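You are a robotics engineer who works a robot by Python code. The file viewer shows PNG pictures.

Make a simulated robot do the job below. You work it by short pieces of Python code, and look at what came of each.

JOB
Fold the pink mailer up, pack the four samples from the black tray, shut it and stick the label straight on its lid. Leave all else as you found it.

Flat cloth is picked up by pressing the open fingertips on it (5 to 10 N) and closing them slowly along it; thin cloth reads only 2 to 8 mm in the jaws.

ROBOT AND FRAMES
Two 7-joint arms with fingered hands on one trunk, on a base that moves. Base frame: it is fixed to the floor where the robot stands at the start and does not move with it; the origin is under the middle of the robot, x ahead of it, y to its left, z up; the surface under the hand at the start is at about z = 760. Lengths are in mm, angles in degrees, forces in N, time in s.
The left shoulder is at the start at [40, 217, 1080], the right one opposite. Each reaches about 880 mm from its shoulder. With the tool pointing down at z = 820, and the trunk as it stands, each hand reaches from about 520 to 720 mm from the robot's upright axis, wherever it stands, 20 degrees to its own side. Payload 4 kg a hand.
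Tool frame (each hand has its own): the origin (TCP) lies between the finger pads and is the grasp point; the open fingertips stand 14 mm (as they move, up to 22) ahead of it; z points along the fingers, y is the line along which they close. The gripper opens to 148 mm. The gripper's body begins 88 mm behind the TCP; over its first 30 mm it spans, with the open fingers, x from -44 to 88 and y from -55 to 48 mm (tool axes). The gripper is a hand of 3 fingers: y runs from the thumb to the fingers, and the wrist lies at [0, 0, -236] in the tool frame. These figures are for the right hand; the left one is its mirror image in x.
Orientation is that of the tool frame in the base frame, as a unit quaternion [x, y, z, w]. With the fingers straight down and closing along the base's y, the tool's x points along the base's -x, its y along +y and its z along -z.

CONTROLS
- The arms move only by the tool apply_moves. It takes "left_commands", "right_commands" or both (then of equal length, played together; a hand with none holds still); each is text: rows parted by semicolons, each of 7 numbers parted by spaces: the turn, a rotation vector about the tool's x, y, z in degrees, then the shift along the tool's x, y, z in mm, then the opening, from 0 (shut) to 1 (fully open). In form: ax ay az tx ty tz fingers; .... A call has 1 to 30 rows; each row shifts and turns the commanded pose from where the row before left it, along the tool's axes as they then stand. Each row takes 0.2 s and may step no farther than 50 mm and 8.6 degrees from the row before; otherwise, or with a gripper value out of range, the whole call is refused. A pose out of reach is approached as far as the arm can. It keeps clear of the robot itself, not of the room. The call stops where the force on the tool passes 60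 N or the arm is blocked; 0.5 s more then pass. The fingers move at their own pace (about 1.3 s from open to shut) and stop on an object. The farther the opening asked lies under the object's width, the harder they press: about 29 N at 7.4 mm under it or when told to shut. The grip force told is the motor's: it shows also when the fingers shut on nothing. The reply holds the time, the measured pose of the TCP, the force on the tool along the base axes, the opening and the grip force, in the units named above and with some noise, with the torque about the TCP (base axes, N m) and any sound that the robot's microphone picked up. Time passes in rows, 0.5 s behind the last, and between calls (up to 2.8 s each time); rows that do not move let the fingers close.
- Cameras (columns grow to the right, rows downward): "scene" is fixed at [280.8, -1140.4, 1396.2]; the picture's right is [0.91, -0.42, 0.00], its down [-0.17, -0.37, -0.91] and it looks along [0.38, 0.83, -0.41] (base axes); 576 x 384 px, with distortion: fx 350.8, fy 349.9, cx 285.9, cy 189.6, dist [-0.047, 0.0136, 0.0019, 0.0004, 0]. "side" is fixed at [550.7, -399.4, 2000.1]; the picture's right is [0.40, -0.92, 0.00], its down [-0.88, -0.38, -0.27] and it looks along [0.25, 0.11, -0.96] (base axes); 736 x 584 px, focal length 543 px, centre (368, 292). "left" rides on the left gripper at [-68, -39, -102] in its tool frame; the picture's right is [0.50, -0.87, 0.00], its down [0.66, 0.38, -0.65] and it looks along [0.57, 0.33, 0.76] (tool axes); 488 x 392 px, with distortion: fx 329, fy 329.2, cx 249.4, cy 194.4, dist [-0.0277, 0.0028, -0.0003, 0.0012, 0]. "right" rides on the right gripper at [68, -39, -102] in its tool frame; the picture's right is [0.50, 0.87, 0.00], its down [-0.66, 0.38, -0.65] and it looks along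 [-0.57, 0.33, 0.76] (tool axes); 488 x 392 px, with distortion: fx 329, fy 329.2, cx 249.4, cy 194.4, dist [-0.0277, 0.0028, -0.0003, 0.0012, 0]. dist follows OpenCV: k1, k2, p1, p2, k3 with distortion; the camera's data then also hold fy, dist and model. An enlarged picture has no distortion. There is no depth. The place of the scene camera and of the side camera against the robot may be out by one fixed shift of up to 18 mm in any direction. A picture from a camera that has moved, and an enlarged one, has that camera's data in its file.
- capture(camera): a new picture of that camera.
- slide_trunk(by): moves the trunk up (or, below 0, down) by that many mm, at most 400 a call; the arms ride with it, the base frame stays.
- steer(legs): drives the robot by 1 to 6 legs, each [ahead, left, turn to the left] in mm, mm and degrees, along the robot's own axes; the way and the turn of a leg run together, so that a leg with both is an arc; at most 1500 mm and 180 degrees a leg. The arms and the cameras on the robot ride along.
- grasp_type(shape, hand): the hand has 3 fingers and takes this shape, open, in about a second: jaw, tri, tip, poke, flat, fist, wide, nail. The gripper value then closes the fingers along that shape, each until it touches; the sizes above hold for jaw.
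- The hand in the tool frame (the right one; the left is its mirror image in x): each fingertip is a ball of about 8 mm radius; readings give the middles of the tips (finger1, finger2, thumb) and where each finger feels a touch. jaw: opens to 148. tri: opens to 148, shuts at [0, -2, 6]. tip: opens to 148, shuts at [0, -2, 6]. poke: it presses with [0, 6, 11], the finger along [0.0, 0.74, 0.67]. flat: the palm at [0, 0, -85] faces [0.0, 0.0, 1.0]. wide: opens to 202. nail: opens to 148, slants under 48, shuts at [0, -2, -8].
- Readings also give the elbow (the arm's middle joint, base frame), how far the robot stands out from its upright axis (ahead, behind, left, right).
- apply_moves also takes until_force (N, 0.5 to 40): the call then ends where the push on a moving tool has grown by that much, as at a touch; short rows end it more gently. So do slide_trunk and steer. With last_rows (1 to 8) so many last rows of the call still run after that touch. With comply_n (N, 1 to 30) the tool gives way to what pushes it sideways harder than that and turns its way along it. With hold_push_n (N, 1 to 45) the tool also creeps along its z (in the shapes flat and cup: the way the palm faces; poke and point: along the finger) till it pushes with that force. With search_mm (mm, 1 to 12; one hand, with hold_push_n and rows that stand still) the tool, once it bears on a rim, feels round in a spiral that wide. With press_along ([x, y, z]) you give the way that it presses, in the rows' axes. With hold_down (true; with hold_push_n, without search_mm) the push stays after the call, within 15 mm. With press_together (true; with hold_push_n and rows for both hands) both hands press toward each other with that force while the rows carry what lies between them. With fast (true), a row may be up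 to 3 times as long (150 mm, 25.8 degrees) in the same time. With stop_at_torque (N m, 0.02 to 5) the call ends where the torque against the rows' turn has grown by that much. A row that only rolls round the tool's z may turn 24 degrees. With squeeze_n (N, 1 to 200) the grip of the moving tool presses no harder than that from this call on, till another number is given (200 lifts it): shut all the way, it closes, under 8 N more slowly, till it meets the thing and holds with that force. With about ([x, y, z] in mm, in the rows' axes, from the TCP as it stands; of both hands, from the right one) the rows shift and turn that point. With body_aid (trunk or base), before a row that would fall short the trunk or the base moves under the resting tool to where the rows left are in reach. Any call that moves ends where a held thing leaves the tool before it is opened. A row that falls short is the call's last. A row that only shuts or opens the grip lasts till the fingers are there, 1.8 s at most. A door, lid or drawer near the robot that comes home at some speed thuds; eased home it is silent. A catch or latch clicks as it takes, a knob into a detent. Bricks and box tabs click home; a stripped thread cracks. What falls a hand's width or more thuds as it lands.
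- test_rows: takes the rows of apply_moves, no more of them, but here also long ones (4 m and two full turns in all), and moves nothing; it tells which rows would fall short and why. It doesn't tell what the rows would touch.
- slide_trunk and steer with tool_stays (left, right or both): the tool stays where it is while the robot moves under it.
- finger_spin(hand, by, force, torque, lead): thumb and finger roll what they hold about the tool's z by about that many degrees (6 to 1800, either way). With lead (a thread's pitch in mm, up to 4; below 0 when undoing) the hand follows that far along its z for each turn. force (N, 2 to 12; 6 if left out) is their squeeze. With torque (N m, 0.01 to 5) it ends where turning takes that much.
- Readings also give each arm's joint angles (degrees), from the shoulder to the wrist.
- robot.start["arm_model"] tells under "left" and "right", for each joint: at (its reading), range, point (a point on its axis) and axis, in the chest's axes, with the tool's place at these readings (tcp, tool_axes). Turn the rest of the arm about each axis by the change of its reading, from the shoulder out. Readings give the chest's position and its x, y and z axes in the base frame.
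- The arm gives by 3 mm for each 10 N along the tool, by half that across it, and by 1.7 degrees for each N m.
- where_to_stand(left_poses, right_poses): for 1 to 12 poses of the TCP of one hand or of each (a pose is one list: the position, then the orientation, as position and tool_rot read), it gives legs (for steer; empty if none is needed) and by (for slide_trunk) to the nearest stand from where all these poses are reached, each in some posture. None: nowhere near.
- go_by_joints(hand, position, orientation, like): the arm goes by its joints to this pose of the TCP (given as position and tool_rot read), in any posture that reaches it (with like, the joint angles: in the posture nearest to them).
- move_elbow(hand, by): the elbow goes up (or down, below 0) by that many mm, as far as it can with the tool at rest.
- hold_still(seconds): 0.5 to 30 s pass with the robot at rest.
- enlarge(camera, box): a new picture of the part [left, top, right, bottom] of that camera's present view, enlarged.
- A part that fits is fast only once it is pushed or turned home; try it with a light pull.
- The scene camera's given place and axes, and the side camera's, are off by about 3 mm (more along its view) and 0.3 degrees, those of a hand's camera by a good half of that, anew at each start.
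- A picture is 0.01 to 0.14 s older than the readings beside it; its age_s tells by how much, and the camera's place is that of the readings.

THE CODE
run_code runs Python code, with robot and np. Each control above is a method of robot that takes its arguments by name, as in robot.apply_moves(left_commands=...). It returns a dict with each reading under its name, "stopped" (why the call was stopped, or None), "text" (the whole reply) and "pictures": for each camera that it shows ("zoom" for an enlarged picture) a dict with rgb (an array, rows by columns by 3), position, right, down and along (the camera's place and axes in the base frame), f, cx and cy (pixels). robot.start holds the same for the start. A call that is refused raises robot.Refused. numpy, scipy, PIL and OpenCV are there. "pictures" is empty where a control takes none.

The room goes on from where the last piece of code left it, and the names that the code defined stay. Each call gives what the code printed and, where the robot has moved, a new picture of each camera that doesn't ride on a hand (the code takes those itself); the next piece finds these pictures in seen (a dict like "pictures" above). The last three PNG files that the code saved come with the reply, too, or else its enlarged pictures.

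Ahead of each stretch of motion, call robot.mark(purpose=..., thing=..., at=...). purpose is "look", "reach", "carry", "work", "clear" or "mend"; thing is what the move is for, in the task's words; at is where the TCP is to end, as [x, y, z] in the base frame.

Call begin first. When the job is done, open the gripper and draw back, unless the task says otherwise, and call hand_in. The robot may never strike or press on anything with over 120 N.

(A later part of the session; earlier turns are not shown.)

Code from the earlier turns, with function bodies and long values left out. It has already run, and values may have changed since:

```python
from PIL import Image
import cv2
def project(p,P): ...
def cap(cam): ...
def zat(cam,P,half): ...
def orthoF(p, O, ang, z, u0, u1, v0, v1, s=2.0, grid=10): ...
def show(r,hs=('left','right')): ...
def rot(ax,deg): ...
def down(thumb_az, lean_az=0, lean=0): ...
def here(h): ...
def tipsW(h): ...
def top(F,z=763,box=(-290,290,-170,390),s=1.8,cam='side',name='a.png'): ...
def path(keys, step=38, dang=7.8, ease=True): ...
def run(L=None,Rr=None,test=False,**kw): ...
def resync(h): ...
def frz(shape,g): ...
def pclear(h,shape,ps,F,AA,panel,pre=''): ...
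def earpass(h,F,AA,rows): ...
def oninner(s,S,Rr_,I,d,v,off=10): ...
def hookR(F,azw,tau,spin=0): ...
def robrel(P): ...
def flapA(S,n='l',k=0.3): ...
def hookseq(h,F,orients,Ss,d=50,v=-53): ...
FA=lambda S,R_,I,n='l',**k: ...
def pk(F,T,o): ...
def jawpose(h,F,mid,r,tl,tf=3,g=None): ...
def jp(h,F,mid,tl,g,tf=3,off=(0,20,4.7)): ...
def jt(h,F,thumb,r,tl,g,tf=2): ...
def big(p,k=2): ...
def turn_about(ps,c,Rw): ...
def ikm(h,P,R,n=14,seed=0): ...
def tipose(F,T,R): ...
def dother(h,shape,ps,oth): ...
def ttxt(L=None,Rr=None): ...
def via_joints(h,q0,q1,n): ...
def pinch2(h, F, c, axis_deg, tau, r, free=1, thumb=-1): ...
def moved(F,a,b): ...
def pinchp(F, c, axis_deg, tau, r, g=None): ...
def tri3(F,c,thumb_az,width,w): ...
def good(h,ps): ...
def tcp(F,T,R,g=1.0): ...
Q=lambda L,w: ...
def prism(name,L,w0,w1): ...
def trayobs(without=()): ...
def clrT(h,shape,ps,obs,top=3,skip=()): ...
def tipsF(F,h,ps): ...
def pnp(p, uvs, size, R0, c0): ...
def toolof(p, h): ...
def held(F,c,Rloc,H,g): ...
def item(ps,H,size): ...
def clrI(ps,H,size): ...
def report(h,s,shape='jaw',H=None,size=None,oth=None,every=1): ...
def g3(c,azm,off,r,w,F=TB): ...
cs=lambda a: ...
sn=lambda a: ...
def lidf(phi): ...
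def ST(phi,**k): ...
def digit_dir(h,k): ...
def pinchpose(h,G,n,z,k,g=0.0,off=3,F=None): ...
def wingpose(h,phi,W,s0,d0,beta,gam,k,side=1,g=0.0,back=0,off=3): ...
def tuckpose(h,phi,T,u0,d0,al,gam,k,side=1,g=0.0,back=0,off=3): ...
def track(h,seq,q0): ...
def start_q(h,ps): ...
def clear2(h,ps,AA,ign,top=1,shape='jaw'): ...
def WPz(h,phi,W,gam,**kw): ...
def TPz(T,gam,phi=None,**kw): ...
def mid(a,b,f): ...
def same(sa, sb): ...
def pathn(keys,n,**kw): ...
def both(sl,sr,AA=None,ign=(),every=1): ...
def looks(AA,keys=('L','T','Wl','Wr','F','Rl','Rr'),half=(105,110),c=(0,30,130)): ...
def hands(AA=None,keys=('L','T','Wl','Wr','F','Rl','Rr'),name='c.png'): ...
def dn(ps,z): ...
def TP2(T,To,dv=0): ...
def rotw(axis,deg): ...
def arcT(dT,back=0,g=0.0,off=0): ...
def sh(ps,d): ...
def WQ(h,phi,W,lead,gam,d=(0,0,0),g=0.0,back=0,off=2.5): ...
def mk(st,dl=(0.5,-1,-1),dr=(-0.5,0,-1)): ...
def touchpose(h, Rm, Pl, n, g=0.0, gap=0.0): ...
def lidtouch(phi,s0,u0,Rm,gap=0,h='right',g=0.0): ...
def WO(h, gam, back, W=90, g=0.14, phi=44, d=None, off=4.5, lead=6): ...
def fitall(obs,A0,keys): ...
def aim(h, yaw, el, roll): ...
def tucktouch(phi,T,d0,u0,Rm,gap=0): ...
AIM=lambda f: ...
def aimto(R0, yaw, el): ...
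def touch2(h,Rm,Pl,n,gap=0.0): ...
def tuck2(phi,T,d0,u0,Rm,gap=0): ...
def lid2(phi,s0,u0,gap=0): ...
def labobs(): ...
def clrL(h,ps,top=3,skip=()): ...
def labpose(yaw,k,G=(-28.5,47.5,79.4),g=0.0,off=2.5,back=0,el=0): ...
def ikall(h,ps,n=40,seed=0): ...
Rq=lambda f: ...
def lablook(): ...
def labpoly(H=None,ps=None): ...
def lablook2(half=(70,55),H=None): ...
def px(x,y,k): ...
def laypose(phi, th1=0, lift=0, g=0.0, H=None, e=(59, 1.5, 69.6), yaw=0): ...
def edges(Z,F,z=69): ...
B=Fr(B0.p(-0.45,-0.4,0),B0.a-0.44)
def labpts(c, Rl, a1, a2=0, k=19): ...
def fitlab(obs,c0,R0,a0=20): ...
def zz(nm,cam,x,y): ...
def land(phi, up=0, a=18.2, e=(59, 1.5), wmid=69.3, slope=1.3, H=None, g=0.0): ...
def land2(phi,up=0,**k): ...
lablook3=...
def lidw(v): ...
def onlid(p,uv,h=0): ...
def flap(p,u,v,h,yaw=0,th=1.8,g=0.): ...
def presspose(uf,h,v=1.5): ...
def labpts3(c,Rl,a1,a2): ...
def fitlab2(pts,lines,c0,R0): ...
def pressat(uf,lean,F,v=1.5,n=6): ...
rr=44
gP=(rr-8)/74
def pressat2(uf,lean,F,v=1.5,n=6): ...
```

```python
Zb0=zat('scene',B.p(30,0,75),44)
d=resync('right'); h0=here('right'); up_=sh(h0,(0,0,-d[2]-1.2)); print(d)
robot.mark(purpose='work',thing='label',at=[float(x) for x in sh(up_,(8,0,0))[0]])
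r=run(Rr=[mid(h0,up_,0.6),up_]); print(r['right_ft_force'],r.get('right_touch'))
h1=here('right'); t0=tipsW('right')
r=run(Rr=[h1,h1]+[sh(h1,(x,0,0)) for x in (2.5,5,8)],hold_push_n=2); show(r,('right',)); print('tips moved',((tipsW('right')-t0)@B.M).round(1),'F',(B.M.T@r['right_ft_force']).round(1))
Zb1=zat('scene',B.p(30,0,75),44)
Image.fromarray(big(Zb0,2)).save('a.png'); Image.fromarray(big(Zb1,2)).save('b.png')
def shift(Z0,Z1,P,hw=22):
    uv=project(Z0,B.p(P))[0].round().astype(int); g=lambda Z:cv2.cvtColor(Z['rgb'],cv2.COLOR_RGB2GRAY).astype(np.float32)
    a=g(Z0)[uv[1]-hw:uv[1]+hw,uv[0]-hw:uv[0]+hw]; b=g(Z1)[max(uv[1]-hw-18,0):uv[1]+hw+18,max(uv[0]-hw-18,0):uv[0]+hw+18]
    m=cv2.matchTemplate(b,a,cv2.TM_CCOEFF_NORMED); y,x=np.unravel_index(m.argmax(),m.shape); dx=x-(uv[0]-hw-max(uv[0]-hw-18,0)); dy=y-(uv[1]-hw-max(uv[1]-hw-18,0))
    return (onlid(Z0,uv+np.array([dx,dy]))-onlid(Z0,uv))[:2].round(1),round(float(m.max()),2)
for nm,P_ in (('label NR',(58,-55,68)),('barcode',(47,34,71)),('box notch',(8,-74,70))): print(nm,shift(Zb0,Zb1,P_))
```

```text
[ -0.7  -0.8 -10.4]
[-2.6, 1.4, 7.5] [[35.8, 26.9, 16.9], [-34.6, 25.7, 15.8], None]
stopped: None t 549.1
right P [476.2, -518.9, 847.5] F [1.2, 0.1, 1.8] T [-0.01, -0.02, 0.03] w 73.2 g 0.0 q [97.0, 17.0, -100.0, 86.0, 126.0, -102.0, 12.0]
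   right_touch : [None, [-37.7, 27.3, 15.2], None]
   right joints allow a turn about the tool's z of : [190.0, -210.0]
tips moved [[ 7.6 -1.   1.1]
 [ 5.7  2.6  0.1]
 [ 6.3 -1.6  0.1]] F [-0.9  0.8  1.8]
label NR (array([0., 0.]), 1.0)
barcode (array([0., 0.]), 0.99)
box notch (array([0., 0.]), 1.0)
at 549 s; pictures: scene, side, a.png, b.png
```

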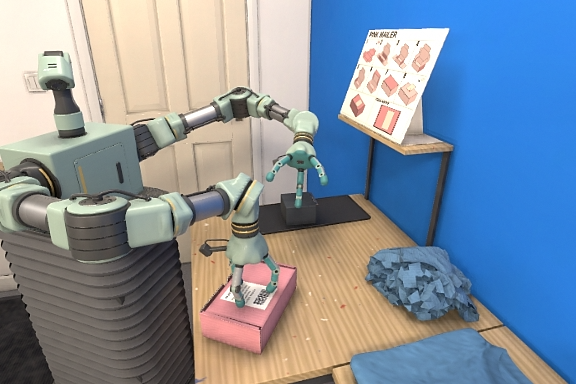

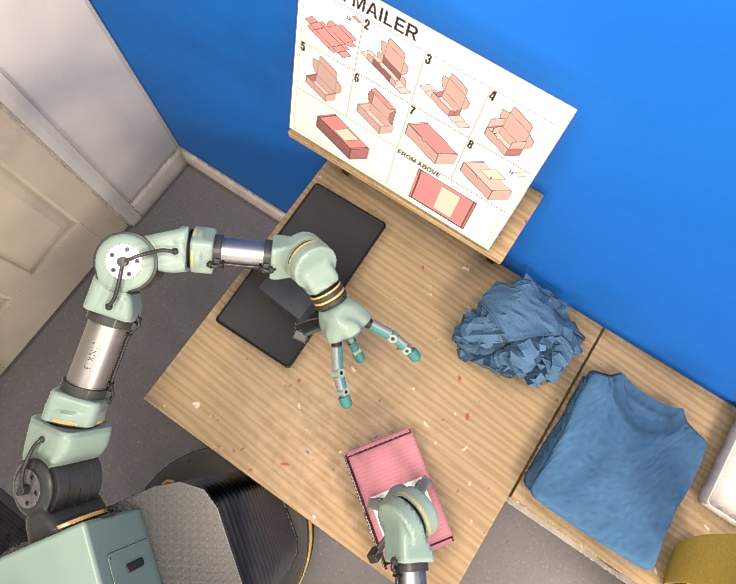

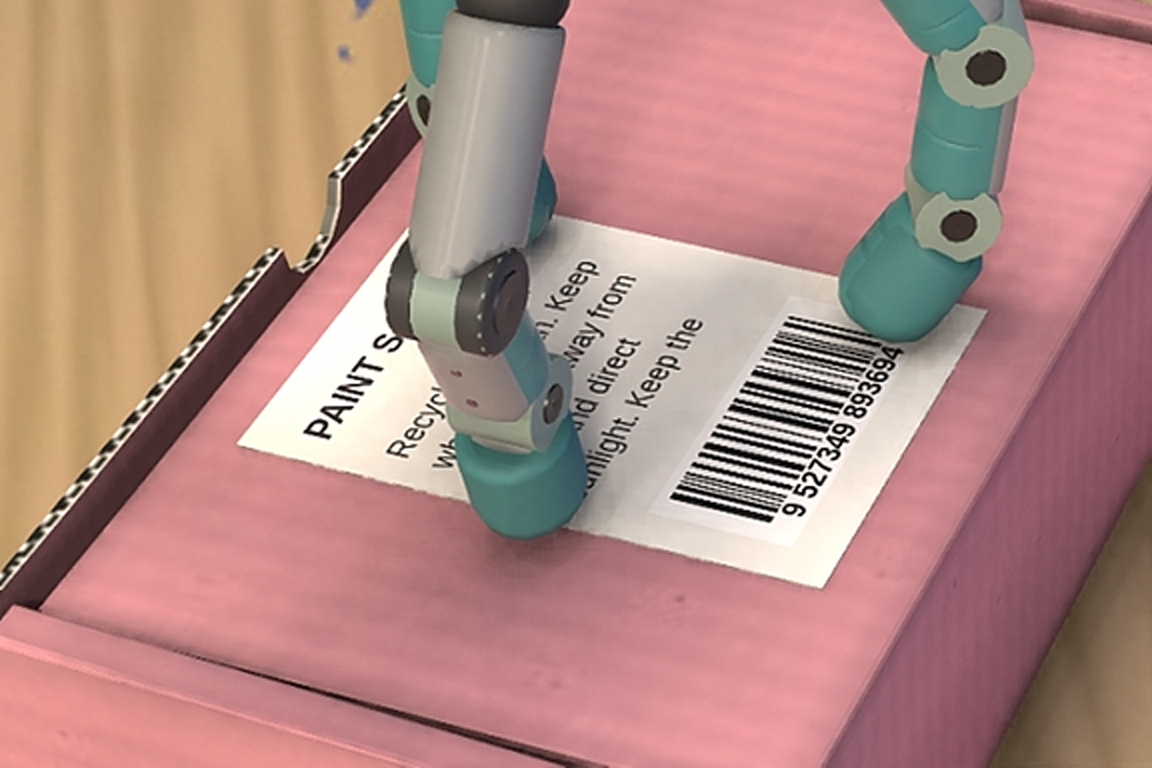

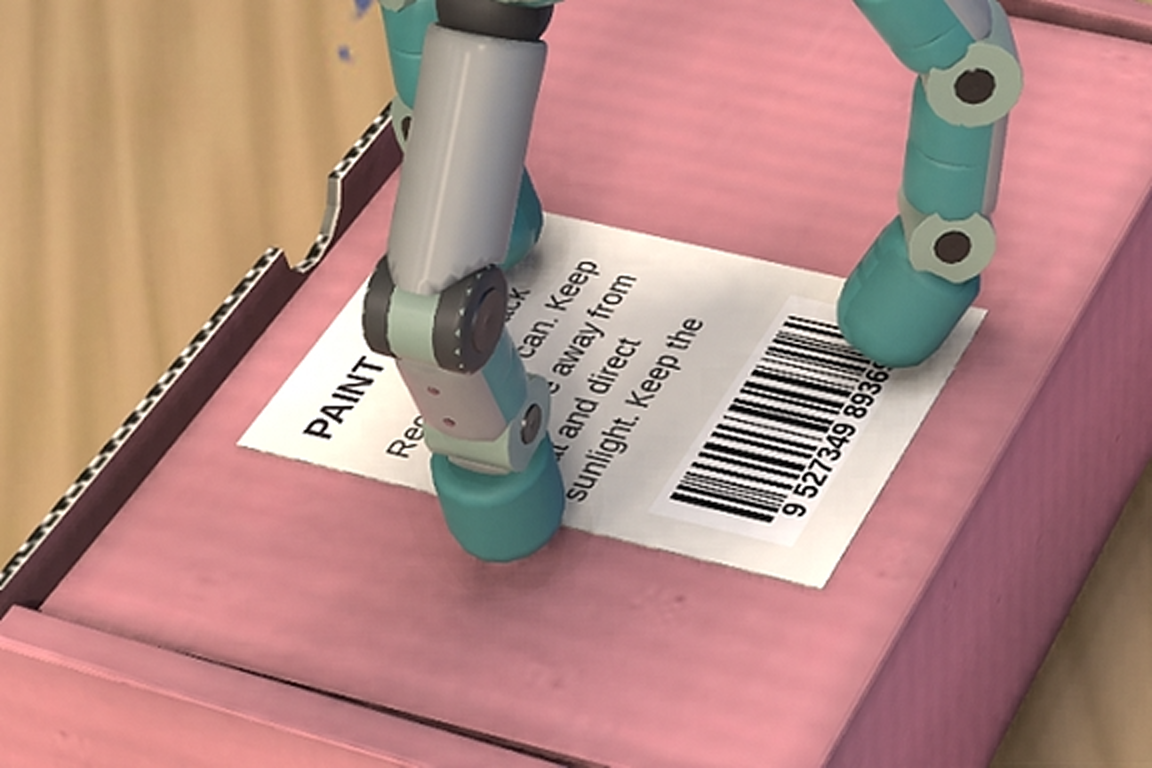

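```python
print(resync('right')); h0=here('right')
restR=(B.p(215,10,250),B.R(down(0,0,15)),1.0)
k1=(h0[0]+B.d((6,0,30)),h0[1],0.6)
sr=path([h0,k1,(B.p(90,5,185),mid(k1,restR,0.4)[1],0.9),restR],step=32,dang=5); sr=[sh(h0,(0,0,8))]+sr
both(None,sr); t=ttxt(Rr=sr); print(t)
if t=='OK':
    robot.mark(purpose='clear',thing='label',at=[float(x) for x in restR[0]])
    r=run(Rr=sr); show(r)
    Zt=top(B,z=761+69,box=(-140,140,-100,100),s=3.8,name='a.png')
    Zs=zat('scene',B.p(0,0,45),70); Image.fromarray(big(Zs,2)).save('b.png')
    hands()
```

```text
[-0.1 -1.8 -1.5]
0 [-235.   30.  245.] [ 116   49 -124   82  -31   64   84] 0 [(164.3, 'th0.0', 'table')] | [23.  3. 93.] [  98   18  -99   87  127 -103   12] 0 [(6.9, 'f10.0', 'L')] 139.5
1 [-235.   30.  245.] [ 116   49 -124   82  -31   64   84] 0 [(164.3, 'th0.0', 'table')] | [ 29.   3. 116.] [ 100   19  -99   87  130 -104   12] 0 [(29.3, 'f10.0', 'L')] 152.1
2 [-235.   30.  245.] [ 116   49 -124   82  -31   64   84] 0 [(164.3, 'th0.0', 'table')] | [ 45.   3. 143.] [ 102   22  -98   88  133 -105   10] 0 [(57.0, 'th0.0', 'Ir')] 183.8
3 [-235.   30.  245.] [ 116   49 -124   82  -31   64   84] 0 [(164.3, 'th0.0', 'table')] | [ 66.   4. 165.] [ 104   26  -96   89  136 -106    8] 0 [(78.6, 'th0.0', 'Rr')] 207.7
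4 [-235.   30.  245.] [ 116   49 -124   82  -31   64   84] 0 [(164.3, 'th0.0', 'table')] | [ 91.   5. 185.] [ 105   30  -95   89  139 -107    5] 0 [(102.6, 'f10.0', 'F')] 236.5
5 [-235.   30.  245.] [ 116   49 -124   82  -31   64   84] 0 [(164.3, 'th0.0', 'table')] | [116.   6. 204.] [ 106   34  -94   89  141 -109    2] 0 [(122.8, 'f10.0', 'F')] 262.0
6 [-235.   30.  245.] [ 116   49 -124   82  -31   64   84] 0 [(164.3, 'th0.0', 'table')] | [143.   7. 220.] [ 107   38  -92   88  144 -111   -1] 0 [(139.9, 'f10.0', 'Ir')] 284.6
7 [-235.   30.  245.] [ 116   49 -124   82  -31   64   84] 0 [(164.3, 'th0.0', 'table')] | [171.   8. 234.] [ 108   42  -91   86  147 -113   -4] 0 [(156.5, 'f10.0', 'Rr')] 309.6
8 [-235.   30.  245.] [ 116   49 -124   82  -31   64   84] 0 [(164.3, 'th0.0', 'table')] | [200.   9. 245.] [ 108   45  -91   83  150 -115   -8] 0 [(174.3, 'f10.0', 'Rr')] 336.5
9 [-235.   30.  245.] [ 116   49 -124   82  -31   64   84] 0 [(164.3, 'th0.0', 'table')] | [215.  10. 250.] [ 109   46  -90   82  152 -116  -10] 0 [(183.6, 'f10.0', 'Rr')] 350.7
OK
stopped: None t 551.7
left P [679.7, -363.4, 1005.6] F [0.3, 0.7, 0.4] T [-0.01, 0.02, -0.05] w 148.1 g 0.0 q [116.0, 50.0, -124.0, 82.0, -31.0, 64.0, 84.0]
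right P [345.0, -660.4, 1010.8] F [0.8, 0.1, 0.3] T [0.02, -0.01, -0.04] w 148.1 g 0.1 q [109.0, 46.0, -90.0, 82.0, 151.0, -116.0, -9.0]
   right joints allow a turn about the tool's z of : [210.0, -200.0]
at 552 s; pictures: scene, side, a.png, b.png, c.png
```

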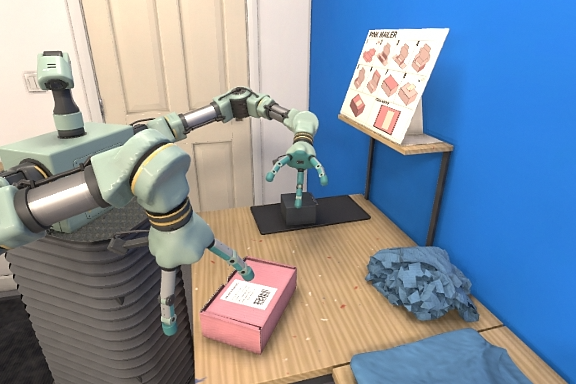

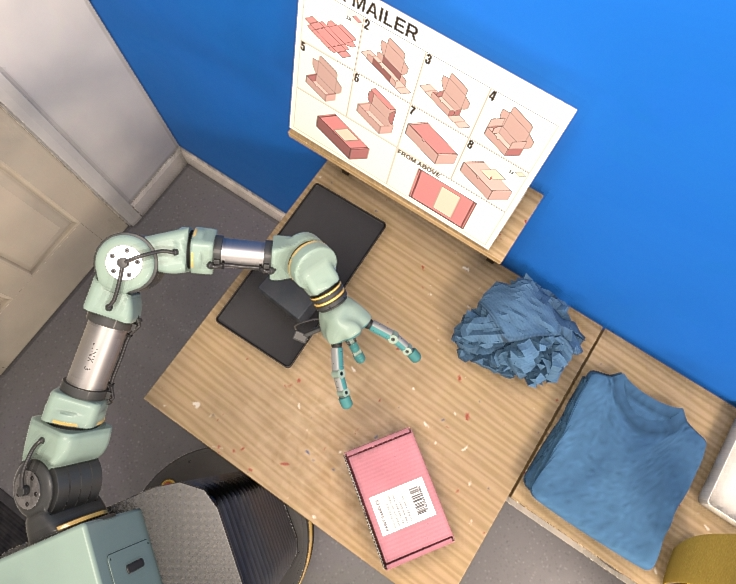

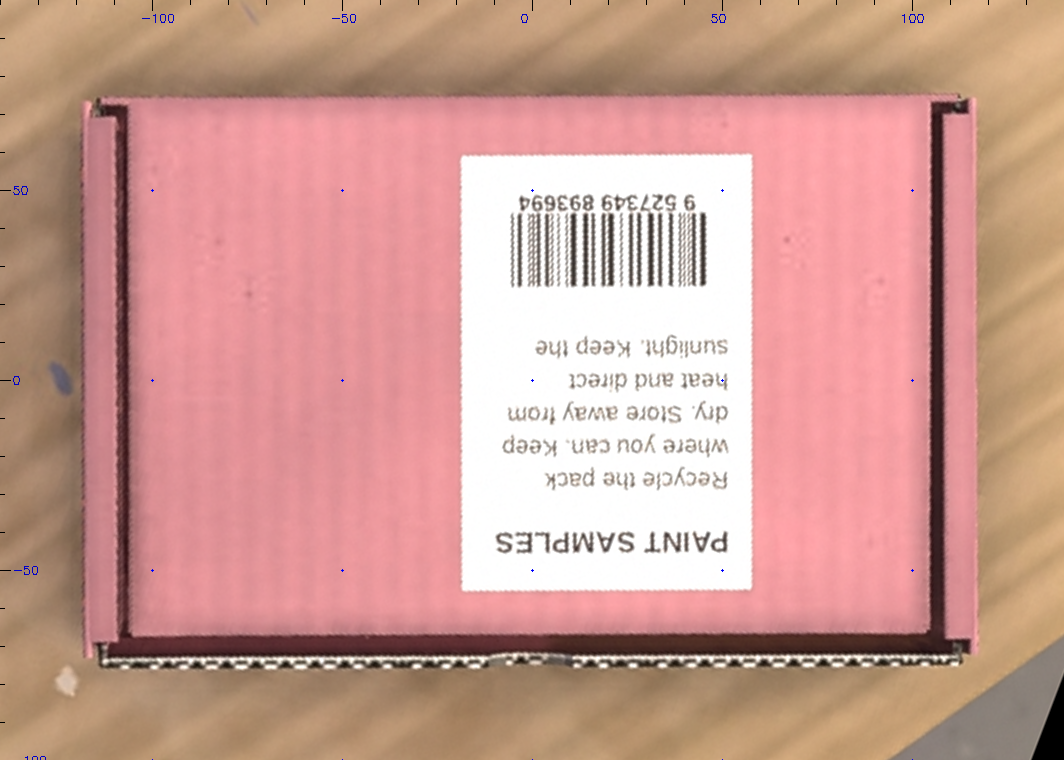

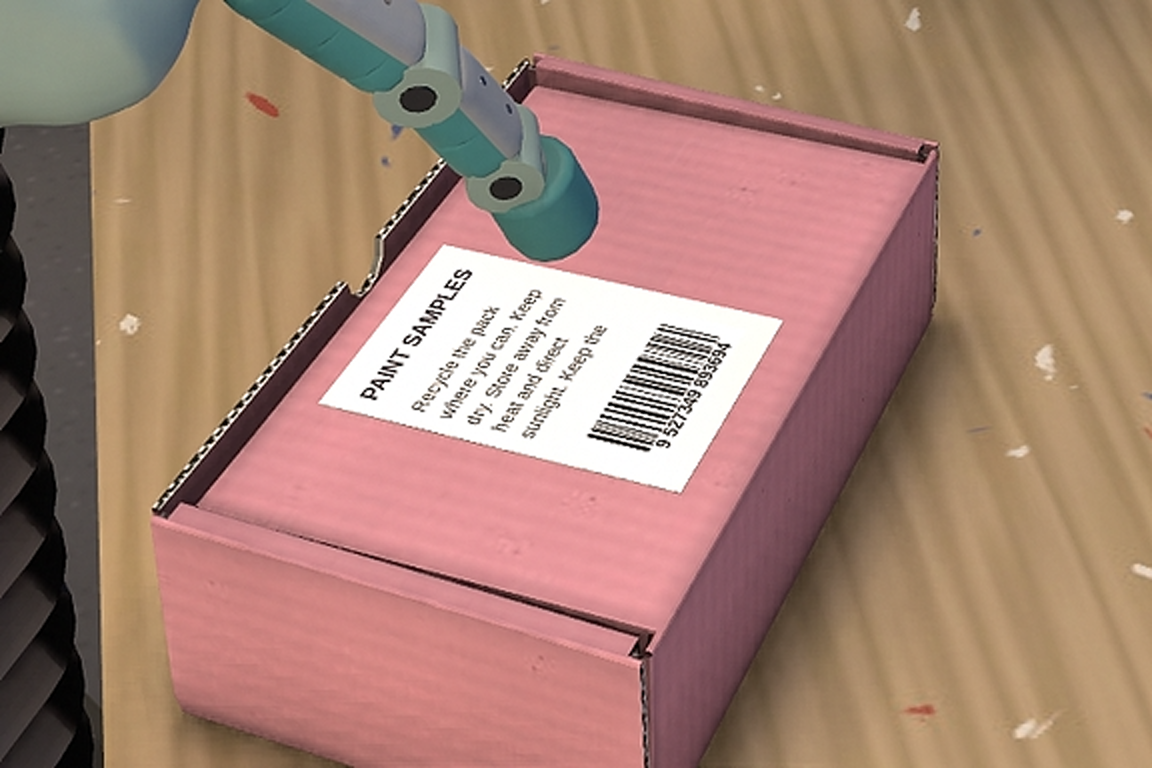

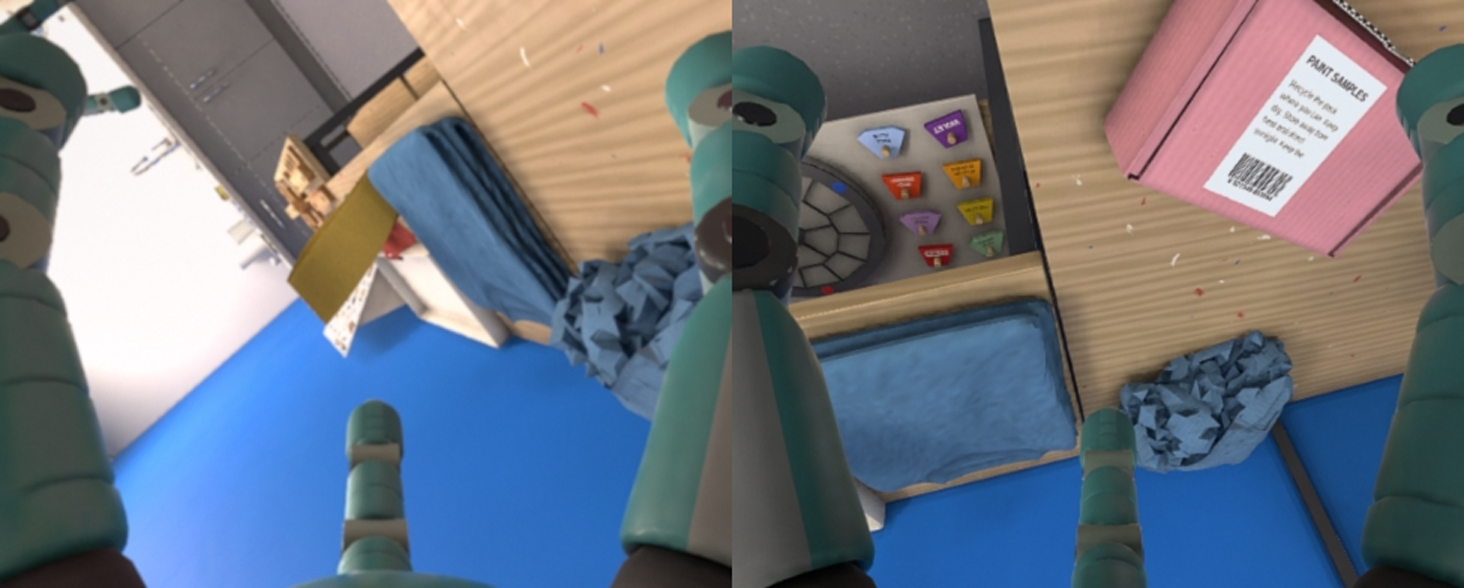

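```python
print(edges(Zt,B))
s_=5.; im=orthoF(Zt,B.O,B.a,761+69,-140,140,-100,100,s_,grid=0); m=((im[...,1]>205)&(im[...,2]>205)).astype(np.uint8)
cn=max(cv2.findContours(m,cv2.RETR_EXTERNAL,cv2.CHAIN_APPROX_NONE)[0],key=cv2.contourArea); (cx,cy),(w_,h_),a_=cv2.minAreaRect(cn)
print('label centre u,v',round(cx/s_-140,1),round(100-cy/s_,1),'size',round(w_/s_,1),round(h_/s_,1),'angle',round(a_,2))
p0=robot.start['pictures']; 
Image.fromarray(np.hstack([p0['side']['rgb'],cap('side')['rgb']])).save('a.png')
Image.fromarray(np.hstack([p0['scene']['rgb'],cap('scene')['rgb']])).save('b.png')
```

```text
{'front': (np.float64(0.22), np.float64(-66.8), np.float64(0.17)), 'back': (np.float64(0.23), np.float64(74.8), np.float64(0.16)), 'left': (np.float64(0.17), np.float64(-106.2), np.float64(-106.2), np.float64(0.07)), 'right': (np.float64(0.02), np.float64(104.6), np.float64(104.6), np.float64(0.04))}
label centre u,v 19.5 2.1 size 76.6 115.0 angle -0.0
at 552 s; pictures: a.png, b.png
```

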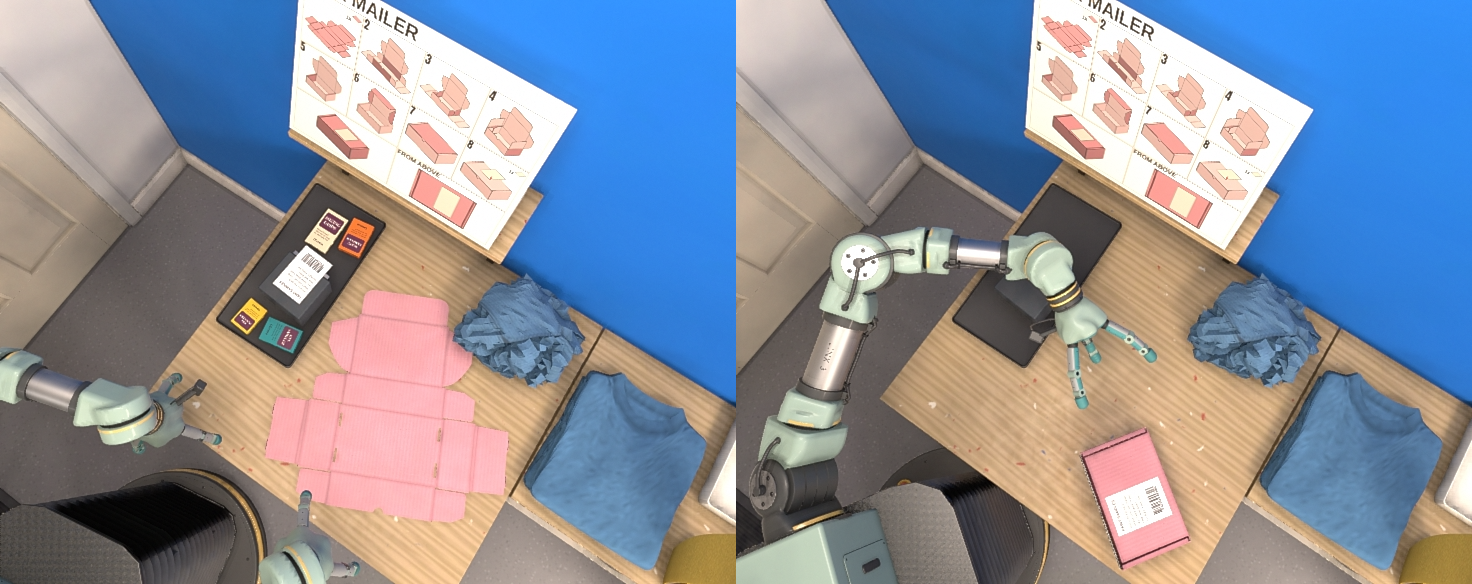

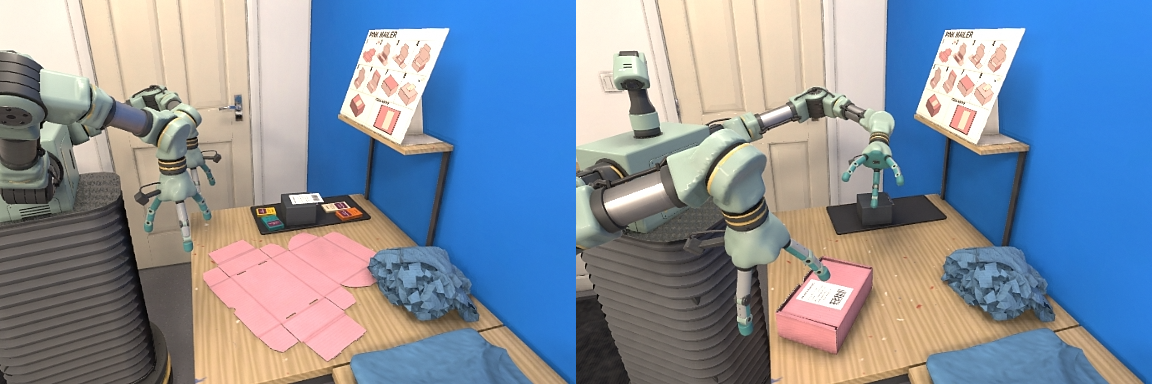

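Request:
hand_in()

```text
Handed in.
```

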